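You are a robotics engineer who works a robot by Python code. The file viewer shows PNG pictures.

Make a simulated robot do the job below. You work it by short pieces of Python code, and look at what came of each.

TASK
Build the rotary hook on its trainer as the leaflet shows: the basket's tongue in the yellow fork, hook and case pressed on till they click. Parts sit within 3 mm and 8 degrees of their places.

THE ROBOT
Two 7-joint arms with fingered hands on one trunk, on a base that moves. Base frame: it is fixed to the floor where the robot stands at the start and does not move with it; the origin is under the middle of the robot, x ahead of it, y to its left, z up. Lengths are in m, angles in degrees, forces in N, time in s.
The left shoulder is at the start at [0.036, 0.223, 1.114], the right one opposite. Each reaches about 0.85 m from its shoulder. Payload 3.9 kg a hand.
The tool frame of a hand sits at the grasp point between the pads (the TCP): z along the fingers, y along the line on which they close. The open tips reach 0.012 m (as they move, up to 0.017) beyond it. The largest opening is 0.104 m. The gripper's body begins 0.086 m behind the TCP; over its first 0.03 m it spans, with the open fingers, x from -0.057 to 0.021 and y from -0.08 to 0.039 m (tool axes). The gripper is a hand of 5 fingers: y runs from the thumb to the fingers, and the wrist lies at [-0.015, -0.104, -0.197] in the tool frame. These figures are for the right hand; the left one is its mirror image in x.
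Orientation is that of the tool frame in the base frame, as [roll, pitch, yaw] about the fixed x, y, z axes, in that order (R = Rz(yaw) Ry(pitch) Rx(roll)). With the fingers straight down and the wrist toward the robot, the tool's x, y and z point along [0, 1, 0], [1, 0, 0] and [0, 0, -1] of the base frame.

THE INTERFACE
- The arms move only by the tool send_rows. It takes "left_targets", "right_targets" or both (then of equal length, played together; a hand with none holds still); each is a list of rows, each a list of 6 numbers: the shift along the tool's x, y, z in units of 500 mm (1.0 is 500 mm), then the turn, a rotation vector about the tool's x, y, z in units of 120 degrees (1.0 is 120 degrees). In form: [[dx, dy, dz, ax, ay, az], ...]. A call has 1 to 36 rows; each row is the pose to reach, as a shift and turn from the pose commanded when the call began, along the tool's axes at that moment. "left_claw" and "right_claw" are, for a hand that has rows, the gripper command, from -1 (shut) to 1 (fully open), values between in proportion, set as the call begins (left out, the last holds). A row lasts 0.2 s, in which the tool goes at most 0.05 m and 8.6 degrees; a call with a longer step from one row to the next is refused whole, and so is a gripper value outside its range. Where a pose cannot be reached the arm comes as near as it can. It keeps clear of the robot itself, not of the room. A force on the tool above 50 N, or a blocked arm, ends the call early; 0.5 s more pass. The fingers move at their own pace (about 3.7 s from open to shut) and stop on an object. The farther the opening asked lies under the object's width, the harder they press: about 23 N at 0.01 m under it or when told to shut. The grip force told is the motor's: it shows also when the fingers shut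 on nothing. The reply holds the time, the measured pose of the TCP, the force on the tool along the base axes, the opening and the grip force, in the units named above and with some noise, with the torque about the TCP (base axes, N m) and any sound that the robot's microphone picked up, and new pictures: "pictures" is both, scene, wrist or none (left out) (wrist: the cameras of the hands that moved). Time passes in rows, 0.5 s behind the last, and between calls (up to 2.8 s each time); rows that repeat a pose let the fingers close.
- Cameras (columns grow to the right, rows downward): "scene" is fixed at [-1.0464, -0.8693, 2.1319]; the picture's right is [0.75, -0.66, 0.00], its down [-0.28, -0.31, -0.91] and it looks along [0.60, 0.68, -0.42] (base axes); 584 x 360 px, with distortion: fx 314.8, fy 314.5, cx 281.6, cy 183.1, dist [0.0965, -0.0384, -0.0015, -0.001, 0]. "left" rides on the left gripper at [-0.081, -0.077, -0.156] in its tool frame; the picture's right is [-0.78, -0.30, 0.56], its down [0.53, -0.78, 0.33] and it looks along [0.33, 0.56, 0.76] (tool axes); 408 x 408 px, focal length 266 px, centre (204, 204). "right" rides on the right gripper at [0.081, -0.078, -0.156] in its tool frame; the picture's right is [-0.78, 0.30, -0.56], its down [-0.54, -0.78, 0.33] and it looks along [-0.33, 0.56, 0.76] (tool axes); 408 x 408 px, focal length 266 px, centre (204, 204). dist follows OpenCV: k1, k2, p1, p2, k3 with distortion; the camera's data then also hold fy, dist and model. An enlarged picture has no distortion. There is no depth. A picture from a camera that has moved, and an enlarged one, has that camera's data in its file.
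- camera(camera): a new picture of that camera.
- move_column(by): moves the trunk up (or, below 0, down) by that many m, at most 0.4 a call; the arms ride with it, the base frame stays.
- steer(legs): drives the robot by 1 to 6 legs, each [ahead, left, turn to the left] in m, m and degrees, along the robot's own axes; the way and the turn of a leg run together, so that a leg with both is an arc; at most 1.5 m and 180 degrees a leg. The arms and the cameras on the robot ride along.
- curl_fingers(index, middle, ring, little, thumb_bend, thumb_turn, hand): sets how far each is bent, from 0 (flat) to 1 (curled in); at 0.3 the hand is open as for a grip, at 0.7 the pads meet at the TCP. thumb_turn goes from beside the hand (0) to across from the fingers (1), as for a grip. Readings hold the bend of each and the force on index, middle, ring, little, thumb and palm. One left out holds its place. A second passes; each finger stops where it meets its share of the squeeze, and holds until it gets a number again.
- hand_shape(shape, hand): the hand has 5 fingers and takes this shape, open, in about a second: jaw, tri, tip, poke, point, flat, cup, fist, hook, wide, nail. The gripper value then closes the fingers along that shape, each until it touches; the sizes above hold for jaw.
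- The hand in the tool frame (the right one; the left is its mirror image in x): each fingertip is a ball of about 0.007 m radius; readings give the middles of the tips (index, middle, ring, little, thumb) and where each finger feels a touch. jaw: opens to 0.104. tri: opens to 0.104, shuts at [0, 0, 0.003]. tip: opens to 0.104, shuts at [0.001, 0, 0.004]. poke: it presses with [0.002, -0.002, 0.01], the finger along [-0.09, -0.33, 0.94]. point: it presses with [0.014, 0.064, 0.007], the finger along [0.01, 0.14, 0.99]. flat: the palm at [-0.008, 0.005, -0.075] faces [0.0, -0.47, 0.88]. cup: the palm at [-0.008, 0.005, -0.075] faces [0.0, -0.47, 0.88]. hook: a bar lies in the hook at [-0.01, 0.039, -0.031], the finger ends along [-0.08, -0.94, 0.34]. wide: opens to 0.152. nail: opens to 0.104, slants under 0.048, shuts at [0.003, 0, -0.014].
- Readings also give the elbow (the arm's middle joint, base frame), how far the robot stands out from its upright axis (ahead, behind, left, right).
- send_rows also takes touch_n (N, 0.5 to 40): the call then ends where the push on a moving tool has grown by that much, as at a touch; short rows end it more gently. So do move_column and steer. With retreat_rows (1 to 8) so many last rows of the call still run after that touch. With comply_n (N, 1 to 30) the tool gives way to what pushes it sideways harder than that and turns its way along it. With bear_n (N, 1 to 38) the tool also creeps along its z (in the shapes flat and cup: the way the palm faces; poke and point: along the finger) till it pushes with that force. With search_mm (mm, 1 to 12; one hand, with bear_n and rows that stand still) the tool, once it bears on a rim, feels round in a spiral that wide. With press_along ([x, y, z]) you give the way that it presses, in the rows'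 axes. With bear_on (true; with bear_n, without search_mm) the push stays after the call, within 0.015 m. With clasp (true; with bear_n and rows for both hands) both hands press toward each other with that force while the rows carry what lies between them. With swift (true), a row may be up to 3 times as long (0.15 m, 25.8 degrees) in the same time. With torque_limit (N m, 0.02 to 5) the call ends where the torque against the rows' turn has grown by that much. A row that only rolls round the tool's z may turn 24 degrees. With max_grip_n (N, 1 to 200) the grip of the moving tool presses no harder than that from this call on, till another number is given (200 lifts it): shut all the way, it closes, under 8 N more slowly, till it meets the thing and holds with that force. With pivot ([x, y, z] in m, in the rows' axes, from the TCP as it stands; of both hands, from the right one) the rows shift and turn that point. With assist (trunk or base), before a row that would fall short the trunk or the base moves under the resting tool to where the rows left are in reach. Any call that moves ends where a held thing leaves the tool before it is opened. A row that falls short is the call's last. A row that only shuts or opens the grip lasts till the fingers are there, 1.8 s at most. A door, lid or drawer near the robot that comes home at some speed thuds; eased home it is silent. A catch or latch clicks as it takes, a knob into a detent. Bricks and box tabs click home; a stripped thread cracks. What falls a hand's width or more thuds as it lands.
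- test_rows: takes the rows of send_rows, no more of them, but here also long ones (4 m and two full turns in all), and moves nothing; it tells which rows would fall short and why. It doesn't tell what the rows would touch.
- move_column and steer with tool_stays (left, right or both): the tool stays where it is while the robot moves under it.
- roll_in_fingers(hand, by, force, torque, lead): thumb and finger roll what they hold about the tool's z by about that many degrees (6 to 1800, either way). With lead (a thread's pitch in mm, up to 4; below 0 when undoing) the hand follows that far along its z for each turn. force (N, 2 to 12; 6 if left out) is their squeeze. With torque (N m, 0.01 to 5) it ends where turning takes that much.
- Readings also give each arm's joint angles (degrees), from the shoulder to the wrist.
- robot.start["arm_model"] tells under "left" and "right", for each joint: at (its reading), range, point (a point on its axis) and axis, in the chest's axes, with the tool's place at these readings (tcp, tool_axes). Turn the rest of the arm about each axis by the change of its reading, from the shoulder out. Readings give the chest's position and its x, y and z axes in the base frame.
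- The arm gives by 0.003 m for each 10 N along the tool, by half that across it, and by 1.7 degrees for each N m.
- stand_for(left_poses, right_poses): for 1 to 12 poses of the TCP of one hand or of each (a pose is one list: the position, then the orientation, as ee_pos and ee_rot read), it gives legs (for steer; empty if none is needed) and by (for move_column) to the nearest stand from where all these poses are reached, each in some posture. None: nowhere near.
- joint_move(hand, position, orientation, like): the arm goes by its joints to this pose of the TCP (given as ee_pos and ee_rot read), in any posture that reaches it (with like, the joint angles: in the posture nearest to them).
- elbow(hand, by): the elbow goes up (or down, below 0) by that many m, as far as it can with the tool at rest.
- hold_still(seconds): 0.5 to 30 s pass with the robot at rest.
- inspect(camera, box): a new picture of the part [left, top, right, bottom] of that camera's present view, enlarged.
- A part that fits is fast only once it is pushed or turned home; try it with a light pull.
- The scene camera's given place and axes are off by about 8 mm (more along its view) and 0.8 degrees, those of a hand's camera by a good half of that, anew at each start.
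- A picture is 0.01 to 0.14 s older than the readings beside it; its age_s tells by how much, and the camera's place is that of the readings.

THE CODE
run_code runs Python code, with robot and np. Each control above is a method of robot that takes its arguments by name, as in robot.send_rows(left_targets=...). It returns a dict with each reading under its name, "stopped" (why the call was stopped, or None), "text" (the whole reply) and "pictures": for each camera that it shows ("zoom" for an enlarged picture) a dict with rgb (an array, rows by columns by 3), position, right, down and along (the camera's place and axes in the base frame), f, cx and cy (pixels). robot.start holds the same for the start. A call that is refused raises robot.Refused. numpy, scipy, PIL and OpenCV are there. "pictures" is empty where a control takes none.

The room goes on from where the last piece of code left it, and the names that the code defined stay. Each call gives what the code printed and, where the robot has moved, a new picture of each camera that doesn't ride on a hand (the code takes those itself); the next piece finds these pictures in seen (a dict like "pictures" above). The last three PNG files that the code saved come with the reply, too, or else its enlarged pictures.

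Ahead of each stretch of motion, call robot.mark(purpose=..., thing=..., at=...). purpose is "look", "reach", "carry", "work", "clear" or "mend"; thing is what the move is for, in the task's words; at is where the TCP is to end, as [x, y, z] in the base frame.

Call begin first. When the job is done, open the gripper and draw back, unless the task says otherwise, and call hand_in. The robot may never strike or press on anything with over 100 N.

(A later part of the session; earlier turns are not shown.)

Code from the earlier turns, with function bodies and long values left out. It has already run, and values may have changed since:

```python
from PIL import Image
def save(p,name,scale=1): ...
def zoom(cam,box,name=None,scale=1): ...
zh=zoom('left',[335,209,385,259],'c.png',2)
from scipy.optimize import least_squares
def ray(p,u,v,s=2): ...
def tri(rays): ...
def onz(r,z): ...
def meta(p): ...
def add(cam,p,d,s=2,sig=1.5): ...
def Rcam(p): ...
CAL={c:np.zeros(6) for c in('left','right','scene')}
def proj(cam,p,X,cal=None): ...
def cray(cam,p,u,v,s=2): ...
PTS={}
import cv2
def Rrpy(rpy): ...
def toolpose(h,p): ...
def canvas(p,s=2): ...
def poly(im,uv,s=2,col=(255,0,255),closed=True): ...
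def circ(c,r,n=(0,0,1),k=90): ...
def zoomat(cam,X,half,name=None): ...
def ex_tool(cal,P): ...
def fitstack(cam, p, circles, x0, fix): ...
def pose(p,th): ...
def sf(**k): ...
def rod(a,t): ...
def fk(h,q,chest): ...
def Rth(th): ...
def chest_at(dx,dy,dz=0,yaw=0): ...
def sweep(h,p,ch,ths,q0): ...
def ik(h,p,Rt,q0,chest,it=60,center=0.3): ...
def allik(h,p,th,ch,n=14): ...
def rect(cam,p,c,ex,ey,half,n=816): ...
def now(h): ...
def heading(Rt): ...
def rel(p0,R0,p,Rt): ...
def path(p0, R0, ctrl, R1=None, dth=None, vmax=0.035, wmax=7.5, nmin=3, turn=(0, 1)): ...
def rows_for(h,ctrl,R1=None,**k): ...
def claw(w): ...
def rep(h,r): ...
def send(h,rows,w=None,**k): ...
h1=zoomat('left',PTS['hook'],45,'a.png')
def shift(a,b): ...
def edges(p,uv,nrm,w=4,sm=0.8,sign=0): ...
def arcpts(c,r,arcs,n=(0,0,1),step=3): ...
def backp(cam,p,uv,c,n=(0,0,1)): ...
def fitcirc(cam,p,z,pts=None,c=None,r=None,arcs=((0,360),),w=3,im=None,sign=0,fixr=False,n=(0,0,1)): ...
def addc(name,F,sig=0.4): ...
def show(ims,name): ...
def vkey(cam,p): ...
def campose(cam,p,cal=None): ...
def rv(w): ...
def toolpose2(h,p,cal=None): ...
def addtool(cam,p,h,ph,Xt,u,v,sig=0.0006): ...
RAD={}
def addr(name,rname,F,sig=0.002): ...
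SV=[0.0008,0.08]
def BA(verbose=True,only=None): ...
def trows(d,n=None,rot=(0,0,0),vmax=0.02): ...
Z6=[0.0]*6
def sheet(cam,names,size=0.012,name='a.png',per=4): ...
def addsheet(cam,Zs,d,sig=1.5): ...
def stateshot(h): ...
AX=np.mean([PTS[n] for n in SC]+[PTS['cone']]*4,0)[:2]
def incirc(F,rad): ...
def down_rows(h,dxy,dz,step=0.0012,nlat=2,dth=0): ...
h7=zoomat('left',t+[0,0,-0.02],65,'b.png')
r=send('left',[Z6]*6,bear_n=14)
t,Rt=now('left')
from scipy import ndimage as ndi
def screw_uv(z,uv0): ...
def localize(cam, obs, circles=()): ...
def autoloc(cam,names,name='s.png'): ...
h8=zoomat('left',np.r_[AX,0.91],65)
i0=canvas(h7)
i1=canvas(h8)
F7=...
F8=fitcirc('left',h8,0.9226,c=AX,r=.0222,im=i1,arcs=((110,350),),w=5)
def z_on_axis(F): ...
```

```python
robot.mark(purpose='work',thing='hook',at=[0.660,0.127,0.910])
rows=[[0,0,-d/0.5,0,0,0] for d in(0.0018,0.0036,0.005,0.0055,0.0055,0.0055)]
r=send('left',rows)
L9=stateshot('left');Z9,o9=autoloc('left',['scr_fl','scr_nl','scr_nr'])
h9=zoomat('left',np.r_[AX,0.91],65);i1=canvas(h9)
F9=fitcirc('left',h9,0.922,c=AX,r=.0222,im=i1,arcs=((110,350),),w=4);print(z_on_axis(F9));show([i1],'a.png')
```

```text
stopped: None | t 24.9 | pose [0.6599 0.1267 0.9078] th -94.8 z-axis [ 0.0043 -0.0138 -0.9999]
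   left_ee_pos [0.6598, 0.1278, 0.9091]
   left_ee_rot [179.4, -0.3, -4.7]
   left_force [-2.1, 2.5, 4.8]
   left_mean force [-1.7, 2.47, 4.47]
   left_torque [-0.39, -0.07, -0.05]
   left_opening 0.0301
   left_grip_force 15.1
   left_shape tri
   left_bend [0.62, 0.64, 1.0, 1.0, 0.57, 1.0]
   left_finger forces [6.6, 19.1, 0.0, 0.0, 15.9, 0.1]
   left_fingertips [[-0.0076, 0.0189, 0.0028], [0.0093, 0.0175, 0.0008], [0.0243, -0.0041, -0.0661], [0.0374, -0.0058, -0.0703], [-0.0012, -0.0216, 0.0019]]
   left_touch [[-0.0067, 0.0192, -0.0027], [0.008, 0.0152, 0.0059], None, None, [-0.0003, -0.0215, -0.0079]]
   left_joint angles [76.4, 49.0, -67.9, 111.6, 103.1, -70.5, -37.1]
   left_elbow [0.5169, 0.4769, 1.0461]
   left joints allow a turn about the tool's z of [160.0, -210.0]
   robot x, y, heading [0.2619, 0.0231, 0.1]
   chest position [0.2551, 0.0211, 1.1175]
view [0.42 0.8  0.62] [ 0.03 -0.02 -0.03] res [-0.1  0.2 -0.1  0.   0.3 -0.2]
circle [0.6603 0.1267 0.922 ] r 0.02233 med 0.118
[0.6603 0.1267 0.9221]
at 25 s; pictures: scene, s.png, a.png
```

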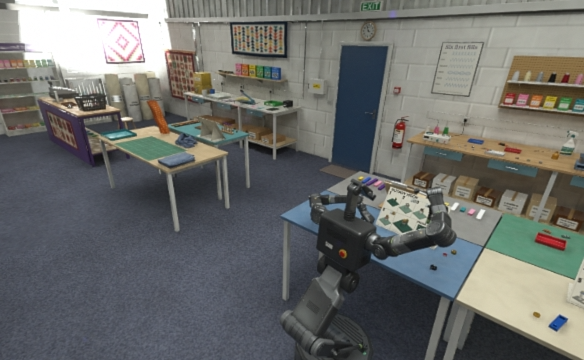

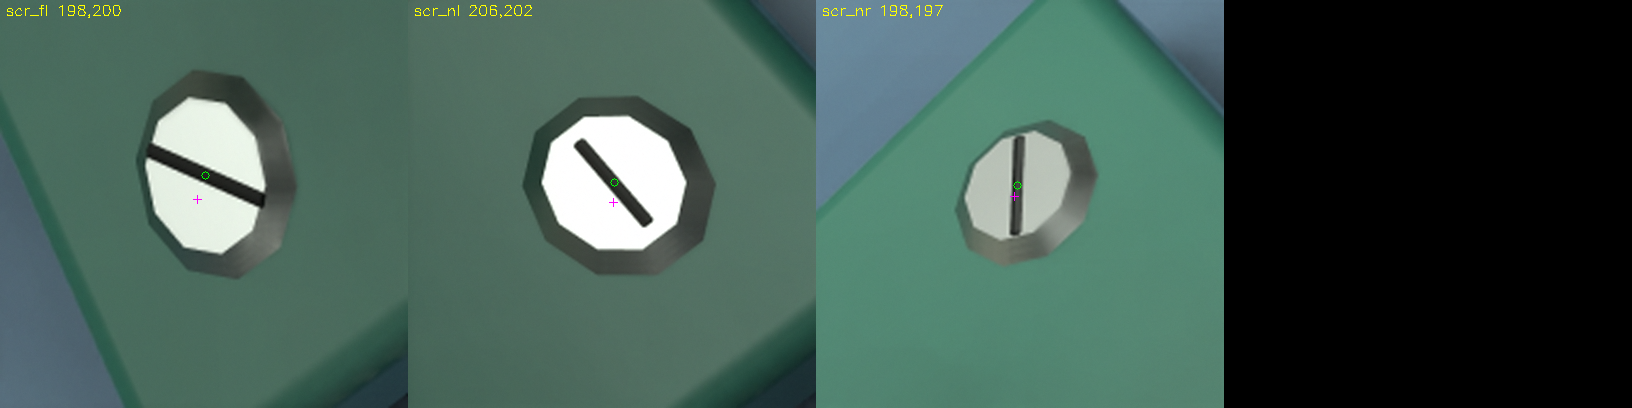

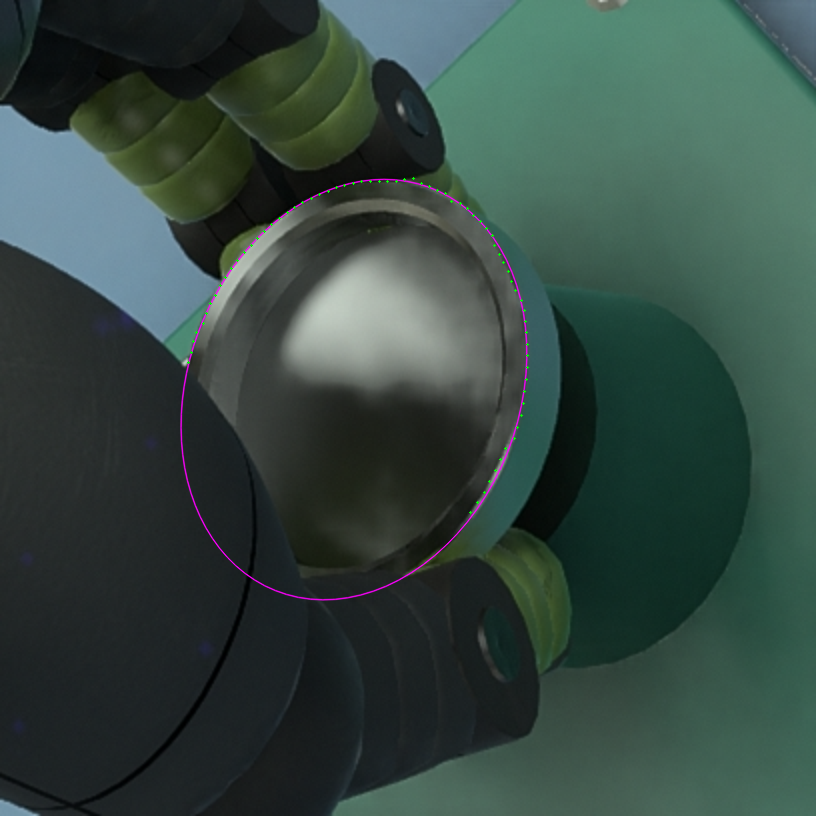

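```python
rows=[[0,0,-d/0.5,0,0,0] for d in(0.002,0.0035,0.0042,0.0042,0.0042)]
r=send('left',rows)
L9=stateshot('left');Z9,o9=autoloc('left',['scr_fl','scr_nl','scr_nr'])
h9=zoomat('left',np.r_[AX,0.91],65);i1=canvas(h9)
F9=fitcirc('left',h9,0.922,c=AX,r=.0222,im=i1,arcs=((110,350),),w=4);print(z_on_axis(F9));show([i1],'a.png')
```

```text
stopped: None | t 26.1 | pose [0.6591 0.1274 0.9089] th -94.8 z-axis [ 0.0026 -0.005  -1.    ]
   left_ee_pos [0.6596, 0.1279, 0.9099]
   left_ee_rot [179.8, -0.1, -4.7]
   left_force [-0.7, 1.6, -0.4]
   left_mean force [-1.37, 1.38, 0.57]
   left_torque [-0.05, -0.03, 0.03]
   left_opening 0.0244
   left_grip_force 14.8
   left_shape tri
   left_bend [0.63, 0.65, 1.0, 1.0, 0.6, 1.0]
   left_finger forces [7.2, 5.0, 0.0, 0.0, 12.1, 0.1]
   left_fingertips [[-0.0092, 0.0167, 0.0026], [0.0095, 0.015, 0.0034], [0.0243, -0.0041, -0.0661], [0.0374, -0.0058, -0.0703], [0.0008, -0.0175, 0.0025]]
   left_touch [[-0.0075, 0.0224, -0.0112], [0.0084, 0.0145, 0.0019], None, None, [0.0008, -0.0168, -0.0076]]
   left_joint angles [76.8, 48.8, -68.0, 111.6, 103.1, -71.1, -36.6]
   left_elbow [0.5158, 0.4756, 1.0496]
   left joints allow a turn about the tool's z of [160.0, -210.0]
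   robot x, y, heading [0.2619, 0.0231, 0.1]
   chest position [0.2555, 0.021, 1.1175]
   heard pop
view [1.09 0.31 1.13] [-0.02 -0.01  0.05] res [ 0.2  0.2 -0.2 -0.  -0.1 -0.2]
circle [0.6597 0.1259 0.922 ] r 0.02145 med 0.319
[0.6596 0.1261 0.9223]
at 26 s; pictures: scene, s.png, a.png
```

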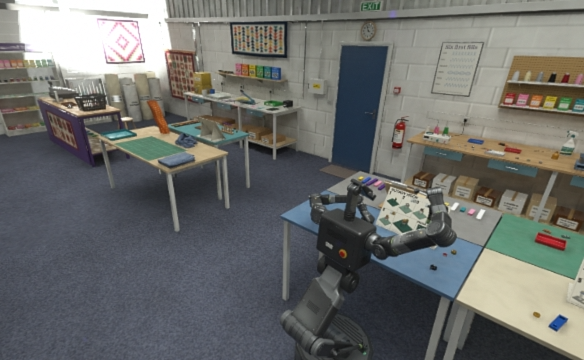

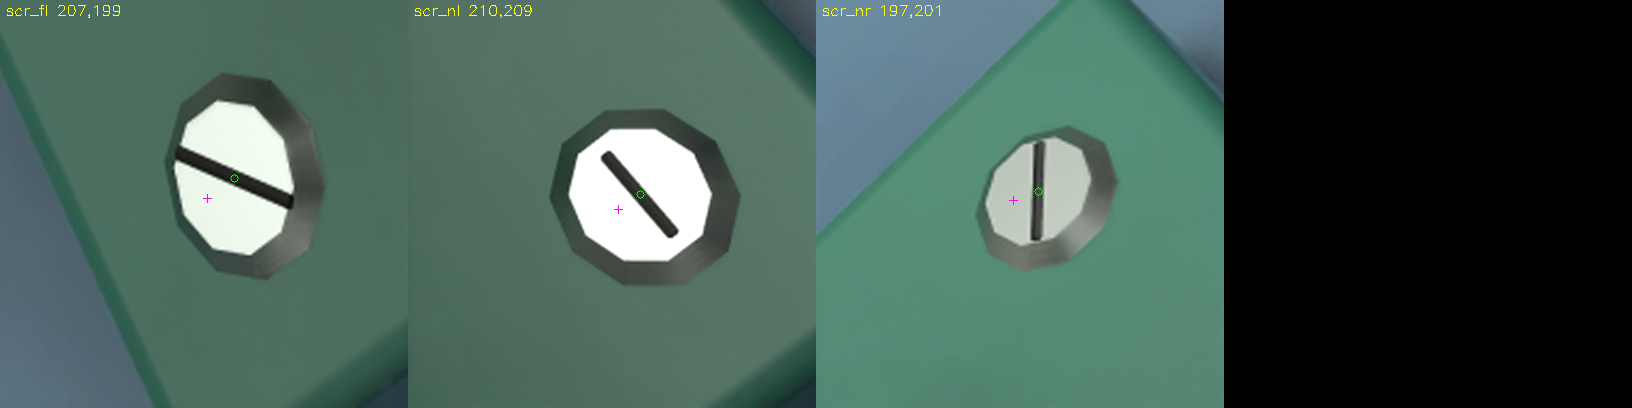

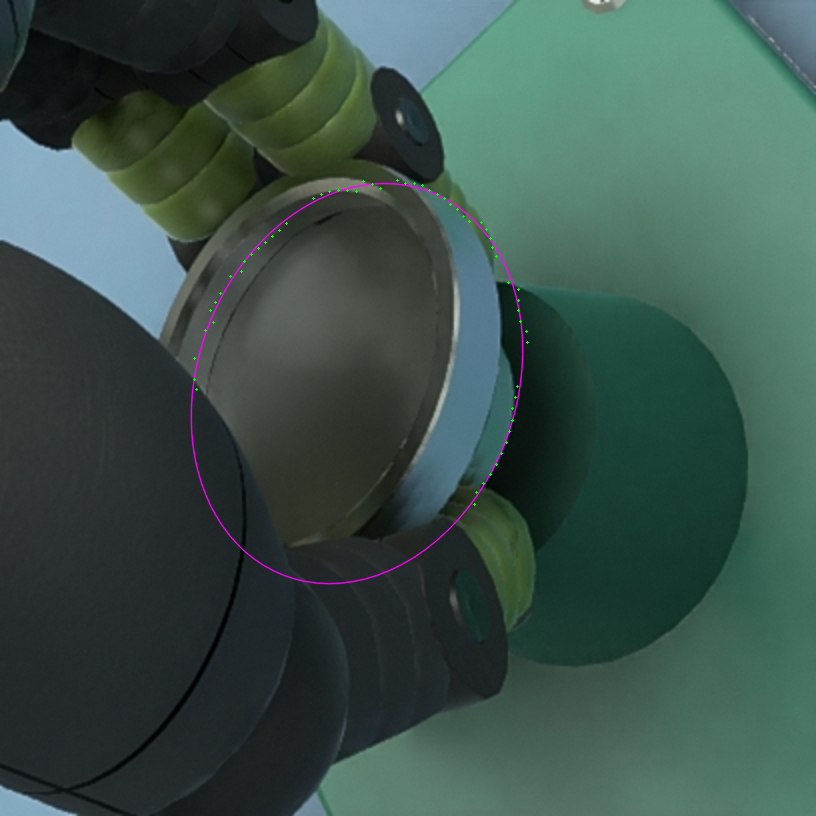

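```python
L9=stateshot('left');print(now('left'));Z9,o9=autoloc('left',['scr_fl','scr_nl','scr_nr'])
h9=zoomat('left',np.r_[AX,0.922],42,'a.png')
qh1=fitstack('left',h1,[('zt','ro',[(420,143),(560,200),(627,370),(570,540),(400,625),(270,575),(196,400),(285,195)]),('zr','ro',[(655,380),(640,290),(640,480),(590,565),(520,618)]),('zf','ri',[(253,400),(265,320),(300,255),(345,215),(262,470),(290,530)]),('zc','ri',[(226,400),(238,325),(236,465),(280,540)])],dict(x=.521,y=-.0226,zt=.8818,zr=.875,zf=.877,zc=.881,ro=.022,ri=.019),['zt'])
s9=zoomat('scene',np.r_[AX,0.95],12,'b.png')
```

```text
(array([0.6591, 0.1274, 0.9089]), array([[ 0.9964, -0.0845,  0.0026],
       [-0.0845, -0.9964, -0.005 ],
       [ 0.003 ,  0.0047, -1.    ]]))
view [1.1  0.32 1.13] [-0.02 -0.01  0.05] res [ 0.2  0.2 -0.2 -0.  -0.1 -0.2]
{'x': 0.5208, 'y': -0.0228, 'zt': 0.8818, 'zr': 0.8746, 'zf': 0.8755, 'zc': 0.8802, 'ro': 0.0223, 'ri': 0.0198} rms 0.131
at 26 s; pictures: s.png, a.png, b.png
```

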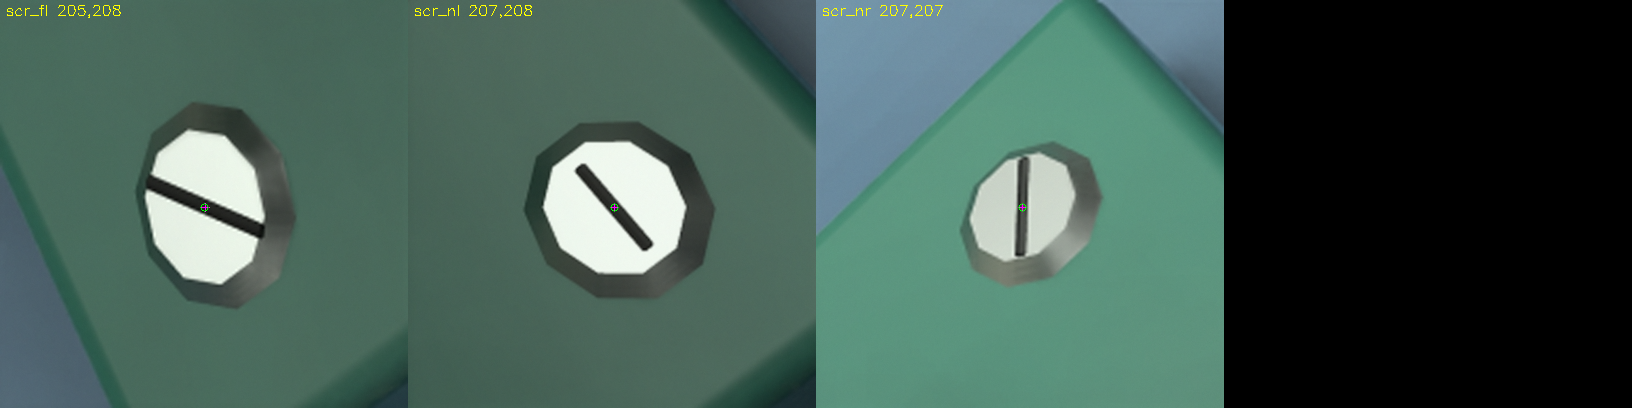

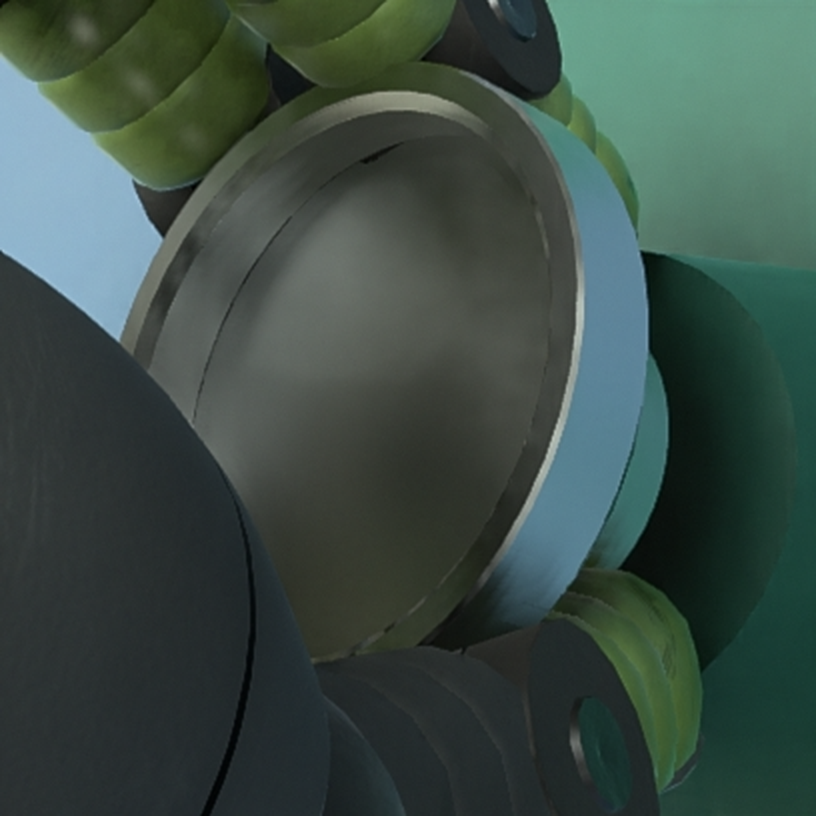

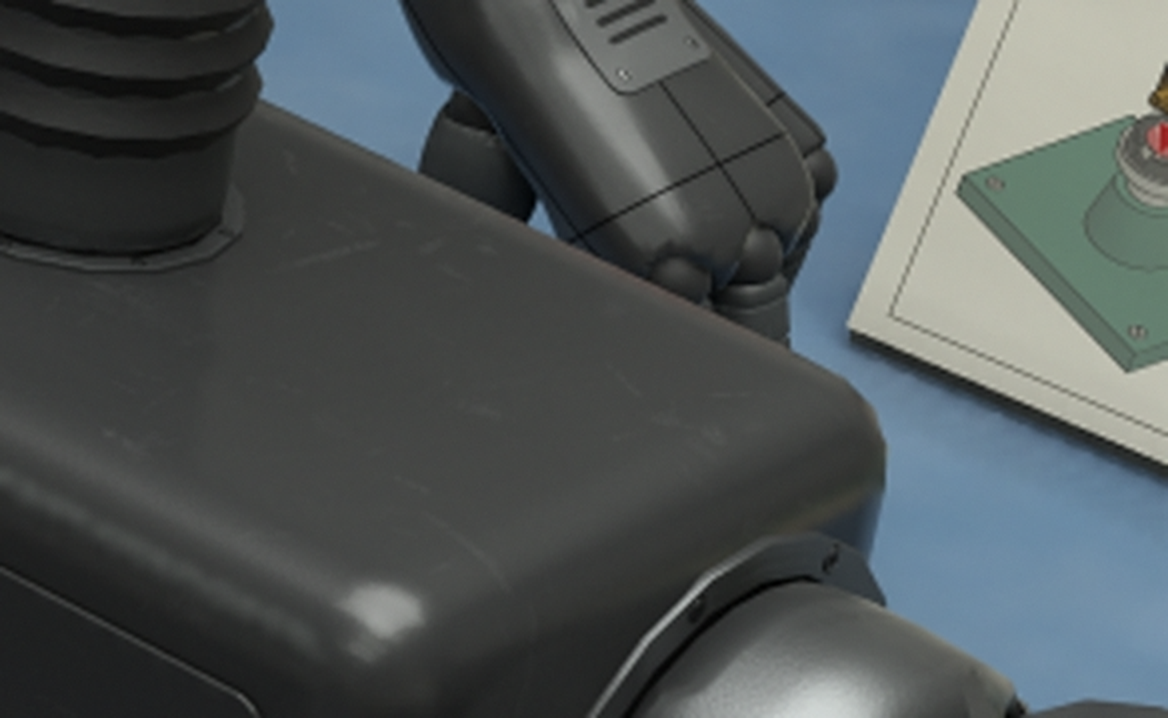

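```python
def fitpose(cam,p,circles,c0,n0=(0,0),im=None,free=None):
    # circles: (depth below top, radius, pts2x)
    free=free or {}
    def un(x):
        n=np.array([x[3],x[4],1]);return x[:3],n/np.linalg.norm(n),dict(zip(free,x[5:]))
    def res(x):
        c,n,f=un(x);r=[]
        for d,rad,pts in circles:
            d=f.get(d,d);rad=f.get(rad,rad);cc=c-n*d;r+=list((np.linalg.norm(backp(cam,p,np.array(pts)/2,cc,n)-cc,axis=1)-rad)*1000)
        return np.array(r)
    s=least_squares(res,np.r_[c0,n0,list(free.values())],x_scale=[.001]*3+[.02]*2+[.001]*len(free));c,n,f=un(s.x)
    print('top',c,'n',n,'tilt %.1f'%np.degrees(np.arccos(n[2])),f,'rms %.3f'%np.sqrt((s.fun**2).mean()))
    if im is not None:
        for d,rad,pts in circles: poly(im,proj(cam,p,circ(c-n*f.get(d,d),f.get(rad,rad),n)))
    return c,n
i0=canvas(h9)
cs=[(0,.0223,[(121,340),(165,236),(200,184),(272,113),(420,63),(470,74),(540,130),(575,210),(585,300),(566,425),(520,535),(480,590),(428,643)]),
(0,.0202,[(135,355),(175,258),(310,116),(400,91),(470,112),(535,200),(551,290),(530,430),(440,586),(385,631)]),
(.0072,.0223,[(600,158),(640,250),(649,340),(632,450),(582,567),(550,612)]),
('df','ri',[(196,420),(225,320),(285,222),(360,164),(440,135)])]
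c9,n9=fitpose('left',h9,cs,np.r_[AX,.93],(0.2,0),i0,{'df':.006,'ri':.0195})
print('hub bottom',c9-n9*.0225)
c9,n9=fitpose('left',h9,cs+[(.0225,'rh',[(652,355),(668,420),(660,480),(640,535),(622,566)])],c9,(0.2,0),i0,{'df':.006,'ri':.0195,'rh':.012})
print('hub bottom',c9-n9*.0225,AX)
t,Rt=toolpose2('left',L9);print('tips',np.array(r['left_fingertips'])[[0,1,4]]@Rt.T+t)
for c in np.array(r['left_fingertips'])[[0,1,4]]@Rt.T+t: poly(i0,proj('left',h9,circ(c,.007,c-campose('left',h9)[0])),col=(255,255,0))
poly(i0,proj('left',h9,circ(np.r_[AX,.8995],.018)),col=(0,255,255));poly(i0,proj('left',h9,circ(np.r_[AX,.9115],.005)),col=(0,255,255))
show([i0],'a.png')
```

```text
top [0.6626 0.1229 0.9266] n [ 0.0725 -0.099   0.9924] tilt 7.0 {'df': np.float64(0.006003698149333118), 'ri': np.float64(0.018931749416261277)} rms 0.200
hub bottom [0.661  0.1252 0.9043]
top [0.6624 0.1234 0.9273] n [ 0.072  -0.1057  0.9918] tilt 7.3 {'df': np.float64(0.006097278425831385), 'ri': np.float64(0.019069986167726434), 'rh': np.float64(0.012325443171434695)} rms 0.199
hub bottom [0.6607 0.1258 0.905 ] [0.6604 0.1268]
tips [[0.6497 0.1118 0.9075]
 [0.6685 0.1119 0.9068]
 [0.6625 0.1451 0.9075]]
at 26 s; pictures: a.png
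```

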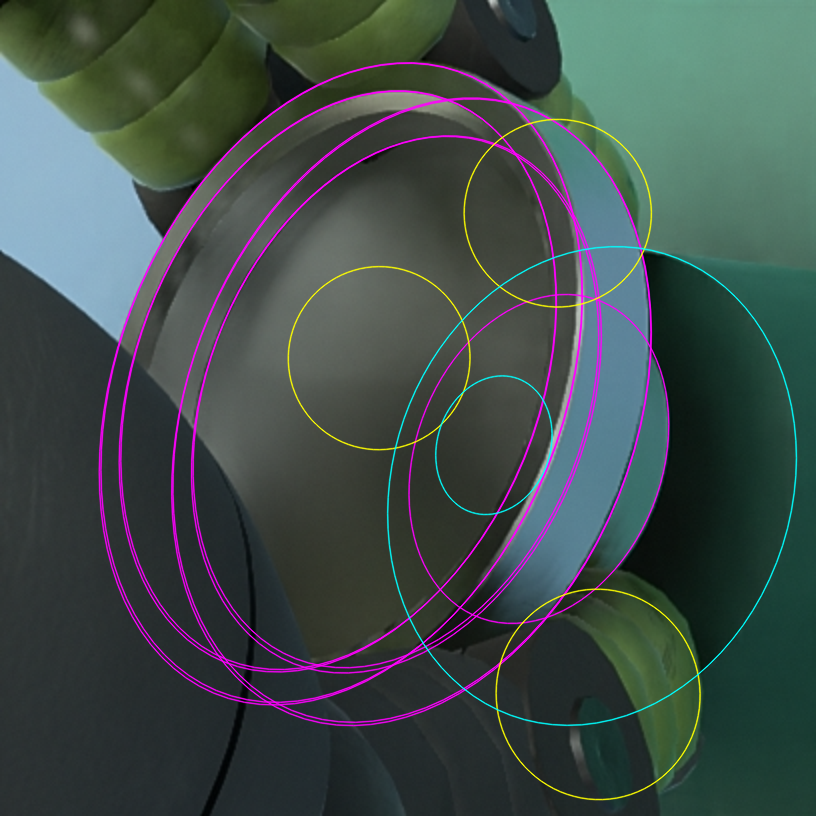

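```python
robot.mark(purpose='mend',thing='hook',at=[0.660,0.127,0.924])
rows=[Z6]*7+[[0,0,-d/0.5,0,0,0] for d in(0.003,0.008,0.0125,0.0145)]
r=send('left',rows,w=0.060)
L10=stateshot('left');Z10,o10=autoloc('left',['scr_fl','scr_nl','scr_nr'])
h10=zoomat('left',np.r_[AX,0.92],55);i1=canvas(h10)
F10=fitcirc('left',h10,0.923,c=AX,r=.0222,im=i1,arcs=((110,350),),w=5);print(z_on_axis(F10));show([canvas(h10),i1],'a.png')
print(toolpose2('left',L10)[0])
```

```text
stopped: None | t 30.4 | pose [0.6619 0.1261 0.9242] th -94.7 z-axis [ 0.002  -0.0035 -1.    ]
   left_ee_pos [0.6604, 0.1273, 0.9256]
   left_ee_rot [179.9, -0.1, -4.7]
   left_force [-0.1, -0.4, 0.4]
   left_torque [0.04, 0.0, 0.02]
   left_opening 0.0593
   left_grip_force 0.2
   left_shape tri
   left_bend [0.47, 0.47, 0.95, 0.96, 0.47, 1.0]
   left_finger forces [0.1, 0.0, 0.0, 0.0, 0.0, 0.0]
   left_fingertips [[-0.0093, 0.037, 0.0039], [0.0093, 0.0375, 0.0044], [0.0252, -0.0081, -0.0558], [0.036, -0.0077, -0.062], [0.0008, -0.0378, 0.0034]]
   left_joint angles [78.3, 48.2, -67.1, 111.2, 104.1, -72.6, -35.6]
   left_elbow [0.5157, 0.4754, 1.054]
   left joints allow a turn about the tool's z of [160.0, -180.0]
   robot x, y, heading [0.2619, 0.0231, 0.1]
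   chest position [0.256, 0.0201, 1.1182]
view [-0.13  0.52  0.47] [ 0.01  0.01 -0.02] res [ 0.1  0.2 -0.2  0.1  0.2 -0.3]
circle [0.6605 0.1263 0.923 ] r 0.02224 med 0.058
[0.6602 0.1266 0.9236]
[0.6618 0.1266 0.9247]
at 30 s; pictures: scene, s.png, a.png
```

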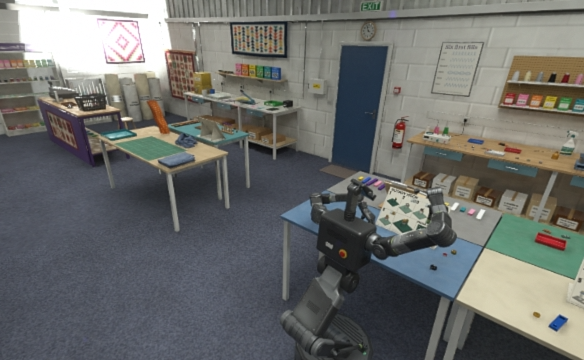

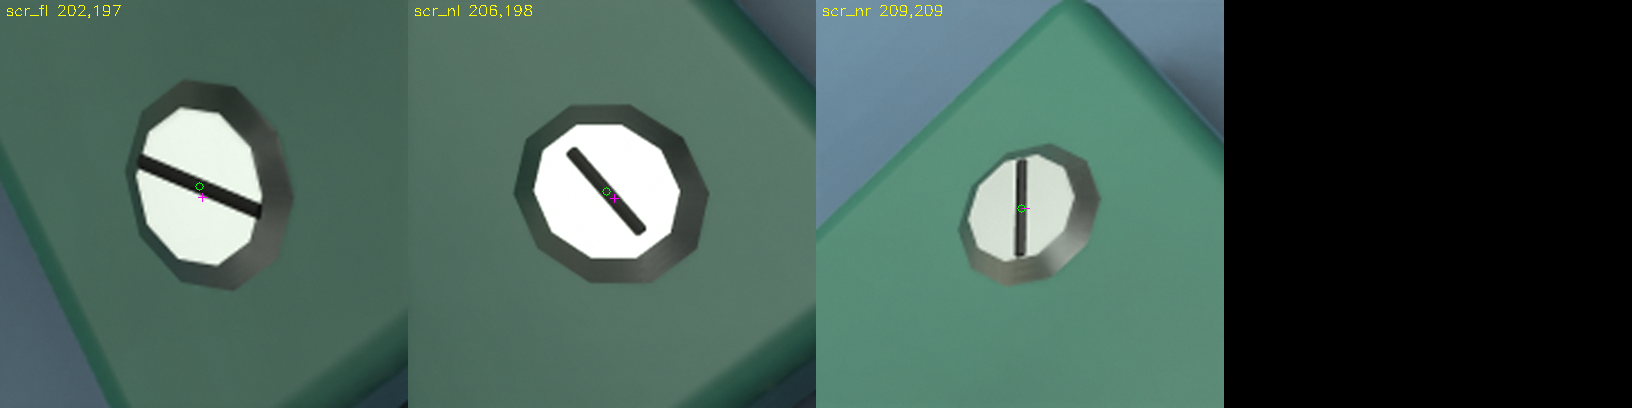

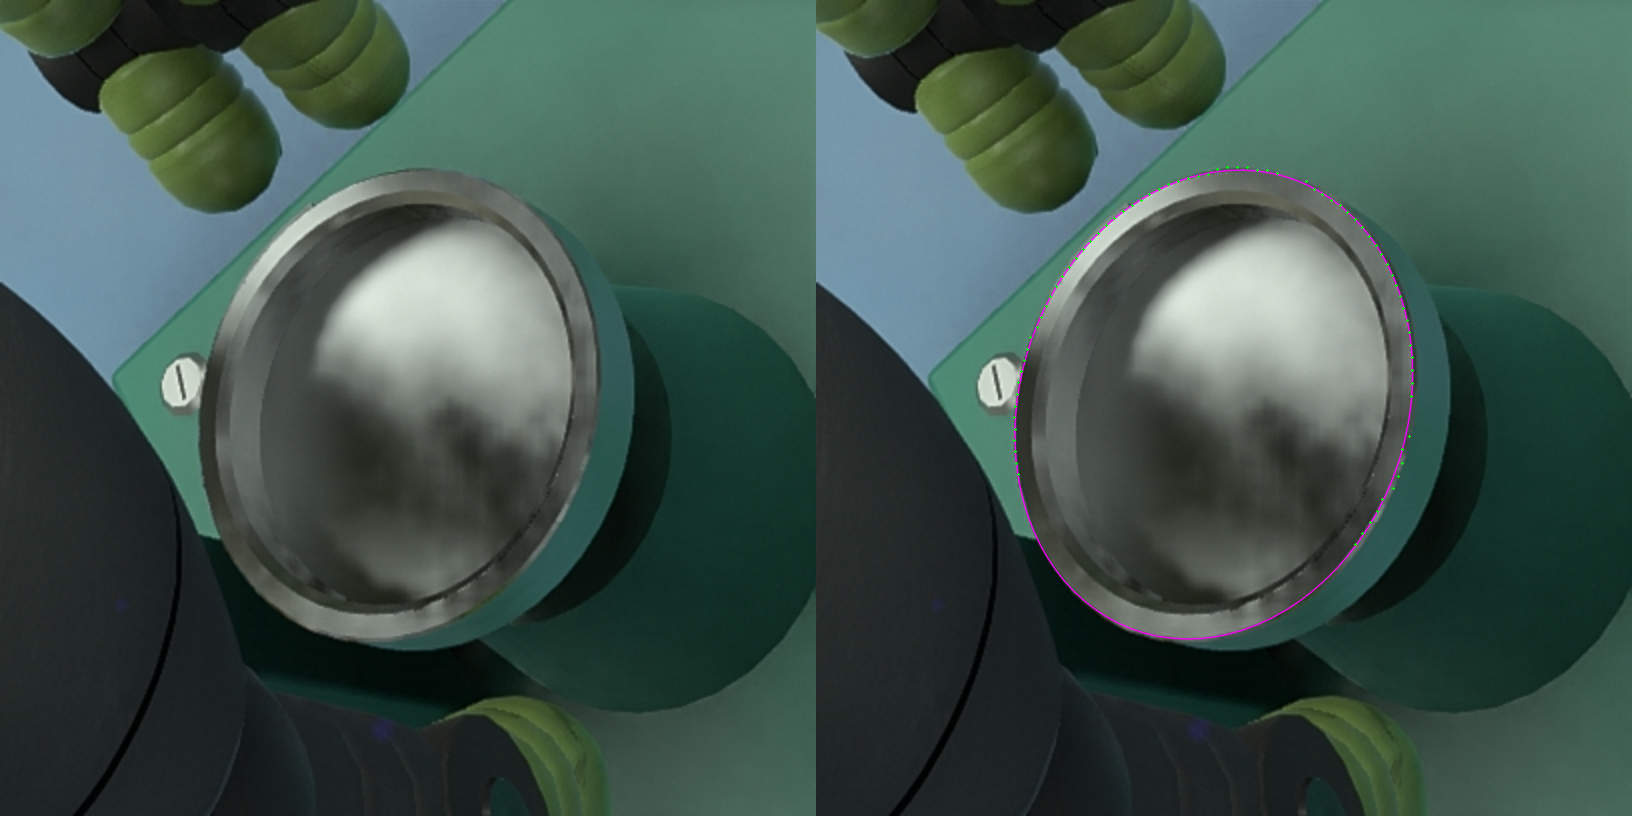

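```python
for zz in(.9236,.9226,.9216):
    X=onz(cray('left',h10,313,205),zz);d=X[:2]-AX;print('ridge',np.hypot(*d),np.degrees(np.arctan2(d[1],d[0])))
t,Rt=now('left');row=rel(t,Rt,t+[-0.001,-0.0003,0],Rt)
r=robot.send_rows(left_targets=[row]*9,left_claw=-1.0,max_grip_n=16);print(r['left_grip_force'],r['left_opening'],r['left_force'],r['left_touch'],r.get('heard'))
robot.mark(purpose='work',thing='hook',at=[0.660,0.127,0.922])
rows=[[0,0,d/0.5,0,0,0] for d in(0.001,0.002,0.003,0.004,0.005,0.006)]
r=send('left',rows,touch_n=9)
L11=stateshot('left');Z11,o11=autoloc('left',['scr_fl','scr_nl','scr_nr'])
h11=zoomat('left',np.r_[AX,0.92],55);i1=canvas(h11)
F11=fitcirc('left',h11,0.9225,c=AX,r=.0222,im=i1,arcs=((110,350),),w=4);print(z_on_axis(F11));show([canvas(h11),i1],'a.png')
print(toolpose2('left',L11)[0])
```

```text
ridge 0.022554668984556853 -93.62823987638822
ridge 0.02323116395889009 -92.43610165993807
ridge 0.023917144788949893 -91.3118843540128
10.5 0.0377 [0.7, 0.1, 0.2] [[-0.0068, 0.0197, 0.0043], [0.0062, 0.0198, 0.0027], None, None, [0.0006, -0.0227, 0.0024]] None
stopped: None | t 33.9 | pose [0.6603 0.1248 0.921 ] th -94.8 z-axis [ 0.0028 -0.0032 -1.    ]
   left_ee_pos [0.6602, 0.1265, 0.9218]
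   left_ee_rot [179.8, -0.2, -4.7]
   left_force [0.3, 1.1, 7.6]
   left_torque [0.04, -0.01, -0.03]
   left_opening 0.0377
   left_grip_force 16.6
   left_shape tri
   left_bend [0.57, 0.58, 1.0, 1.0, 0.55, 1.0]
   left_finger forces [7.1, 7.4, 0.0, 0.1, 14.7, 0.0]
   left_fingertips [[-0.0086, 0.0233, 0.0039], [0.0105, 0.0248, 0.0029], [0.0249, -0.0039, -0.0663], [0.0365, -0.0065, -0.0715], [0.0001, -0.028, 0.0027]]
   left_touch [[-0.0066, 0.0196, 0.0035], [0.0069, 0.0206, 0.003], None, None, [0.0, -0.0233, 0.0026]]
   left_joint angles [77.9, 48.4, -67.1, 111.6, 103.8, -72.2, -35.6]
   left_elbow [0.5189, 0.4758, 1.0531]
   left joints allow a turn about the tool's z of [160.0, -180.0]
   robot x, y, heading [0.2619, 0.0231, 0.1]
   chest position [0.2557, 0.02, 1.1183]
   heard snap
view [0.29 1.28 0.98] [-0.03  0.01  0.02] res [ 0.3 -0.  -0.1  0.3 -0.3 -0.4]
circle [0.6603 0.1268 0.9225] r 0.02212 med 0.067
[0.6603 0.1267 0.9223]
[0.6606 0.1261 0.922 ]
at 34 s; pictures: scene, s.png, a.png
```

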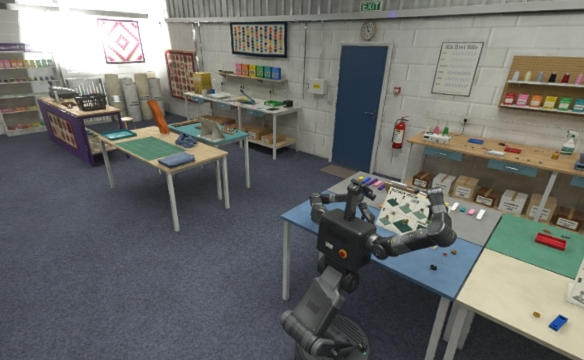

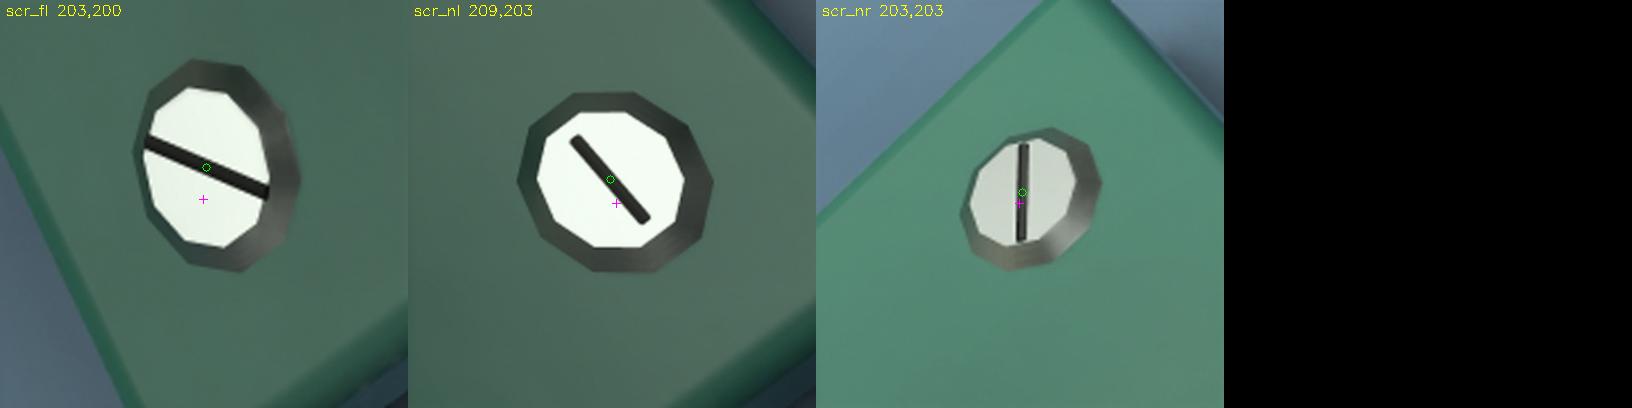

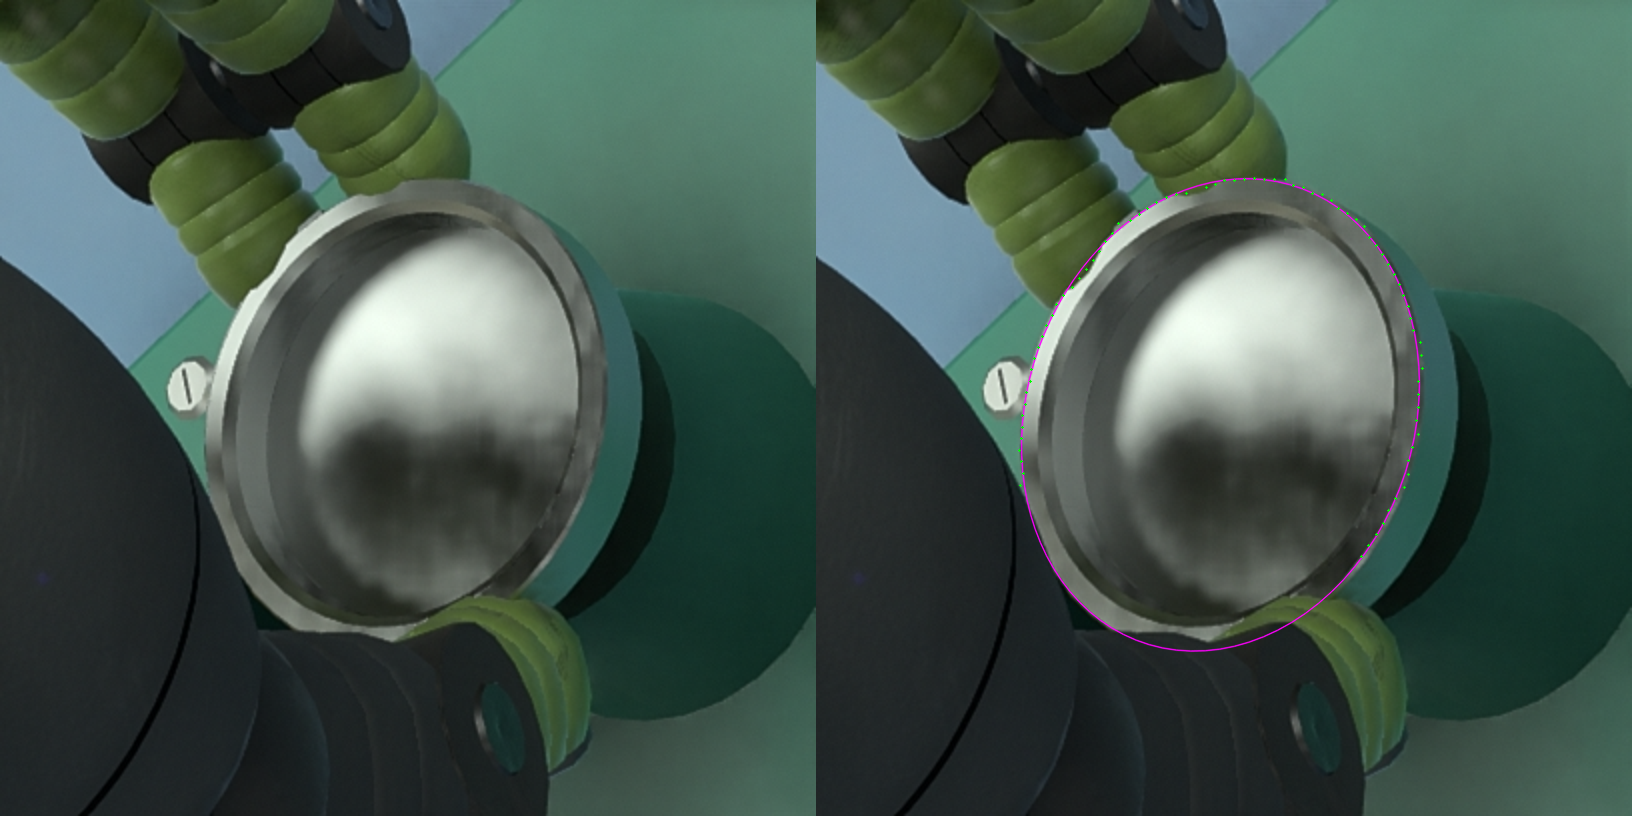

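```python
rows=[[0,0,-0.0028*min(1,i/3)/0.5,0,0,-8.0*i/5/120] for i in range(1,6)]
r=send('left',rows,torque_limit=0.1)
L12=stateshot('left');Z12,o12=autoloc('left',['scr_fl','scr_nl','scr_nr'])
h12=zoomat('left',np.r_[AX,0.92],55);i1=canvas(h12)
F12=fitcirc('left',h12,0.9225,c=AX,r=.0222,im=i1,arcs=((110,350),),w=4);print(z_on_axis(F12));show([canvas(h12),i1],'a.png')
print(toolpose2('left',L12)[0])
```

```text
stopped: stopped in row 4 (left hand): the torque grew by the amount asked; the commanded pose is now the measured one | t 35.3 | pose [0.661  0.1257 0.9222] th -90.7 z-axis [ 0.0009 -0.0018 -1.    ]
   left_ee_pos [0.6606, 0.1268, 0.9224]
   left_ee_rot [179.8, 0.1, -0.6]
   left_force [-0.9, 0.6, 2.2]
   left_torque [0.01, 0.04, -0.12]
   left_opening 0.0369
   left_grip_force 16.0
   left_shape tri
   left_bend [0.57, 0.58, 1.0, 1.0, 0.57, 1.0]
   left_finger forces [7.4, 6.4, 0.0, 0.0, 14.6, 0.0]
   left_fingertips [[-0.0086, 0.0233, 0.0039], [0.0105, 0.0248, 0.0029], [0.0249, -0.0039, -0.0663], [0.0365, -0.0065, -0.0715], [0.0013, -0.0282, 0.003]]
   left_touch [[-0.0064, 0.0205, 0.0036], [0.0071, 0.0202, 0.0037], None, None, [0.0011, -0.0229, 0.0025]]
   left_joint angles [77.9, 49.2, -67.1, 113.3, 101.7, -70.7, -30.7]
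   left_elbow [0.516, 0.4794, 1.0547]
   left joints allow a turn about the tool's z of [160.0, -170.0]
   robot x, y, heading [0.2619, 0.0231, 0.1]
   chest position [0.2561, 0.0203, 1.1181]
   stopped in row 4 (left hand) the torque grew by the amount asked; the commanded pose is now the measured one
view [-0.79  0.43  0.35] [-0.    0.02 -0.07] res [ 0.  -0.1 -0.   0.3  0.1 -0.3]
circle [0.6603 0.1268 0.9225] r 0.02210 med 0.047
[0.6603 0.1267 0.9224]
[0.6601 0.126  0.9225]
at 35 s; pictures: scene, s.png, a.png
```

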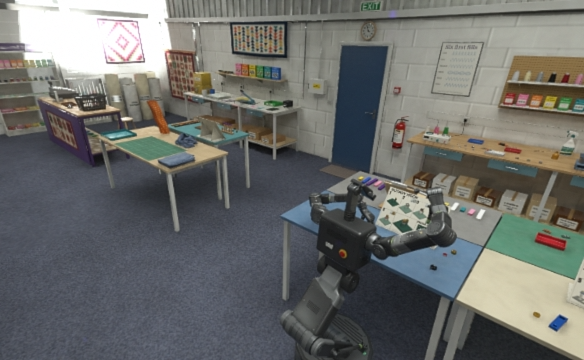

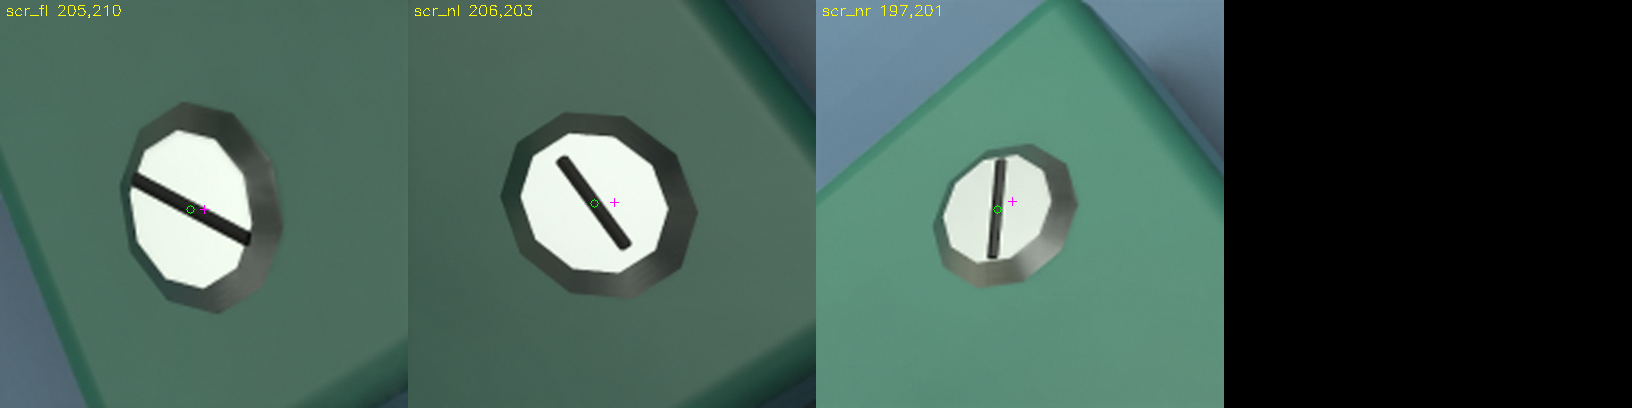

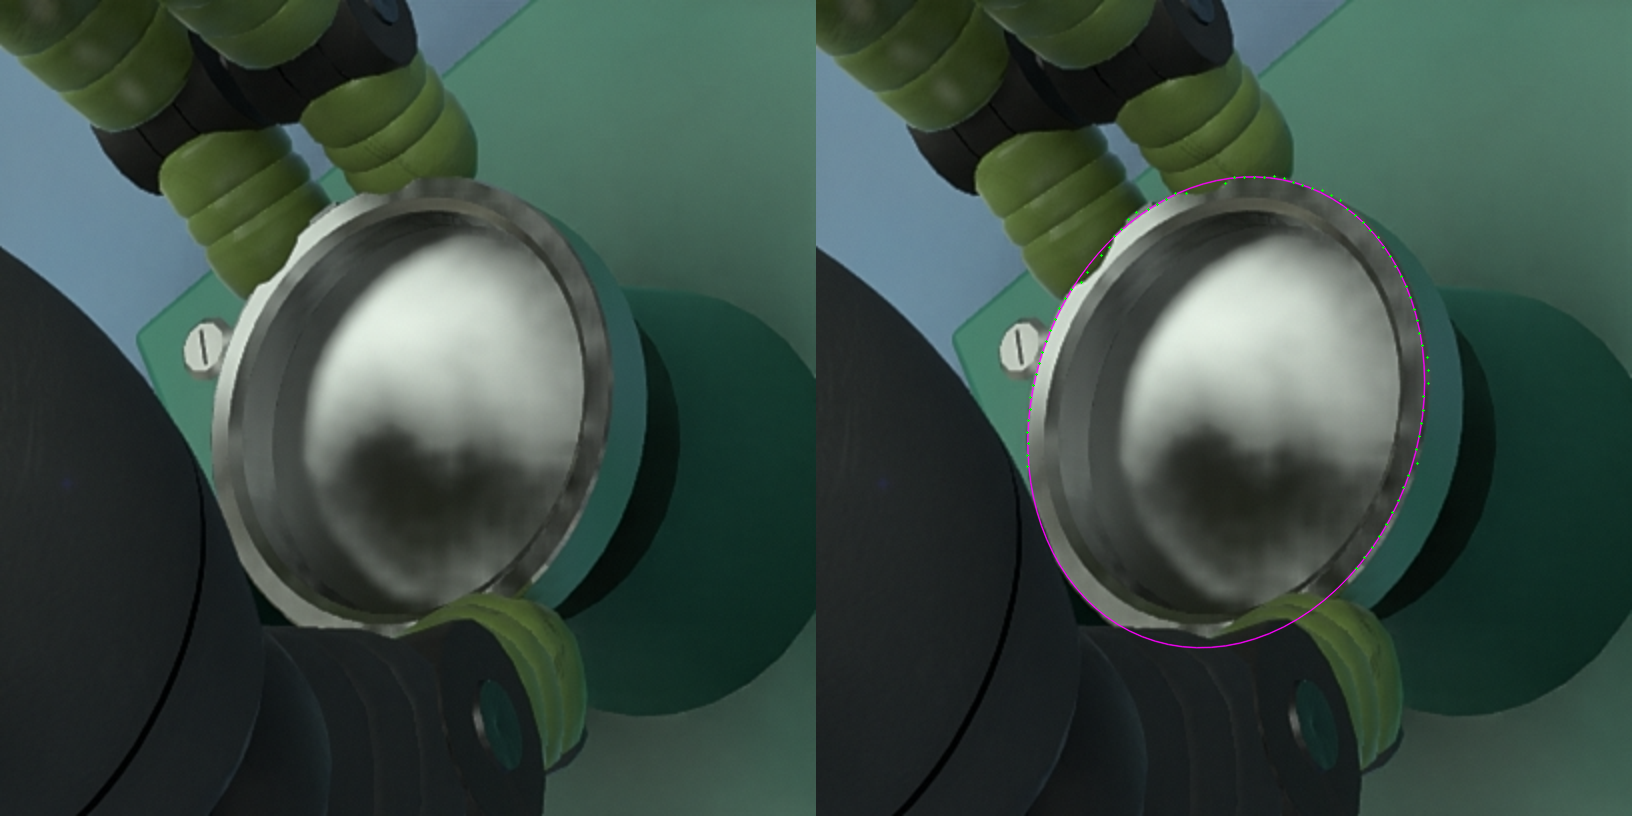

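```python
X,e=tri([cray('left',zh,186,210),cray('left',h1,279,191)]);d=X-PTS['hook'];print(d*1000,np.hypot(*d[:2]),np.degrees(np.arctan2(d[1],d[0])),e)
L12=stateshot('left');Z12,o12=autoloc('left',['scr_fl','scr_nl','scr_nr'])
g12=zoomat('left',np.r_[AX+[0,-0.022],0.922],15)
im=canvas(g12)
for a in(-83.6,-88,-92,-96):
    for zz in(.9222,.9207):
        u,v=proj('left',g12,np.r_[AX+0.0232*np.array([np.cos(np.radians(a)),np.sin(np.radians(a))]),zz])[0]*2;cv2.circle(im,(int(u),int(v)),2,(255,0,255),-1)
    cv2.putText(im,str(a),(int(u),int(v)+25),0,0.5,(255,0,255),1)
show([im],'a.png')
```

```text
[22.8764  4.3401 -0.5229] 0.023284450044745515 10.742348990391402 [0.0, 0.0]
view [-0.79  0.43  0.35] [-0.    0.02 -0.07] res [ 0.  -0.1 -0.   0.3  0.1 -0.3]
at 35 s; pictures: s.png, a.png
```

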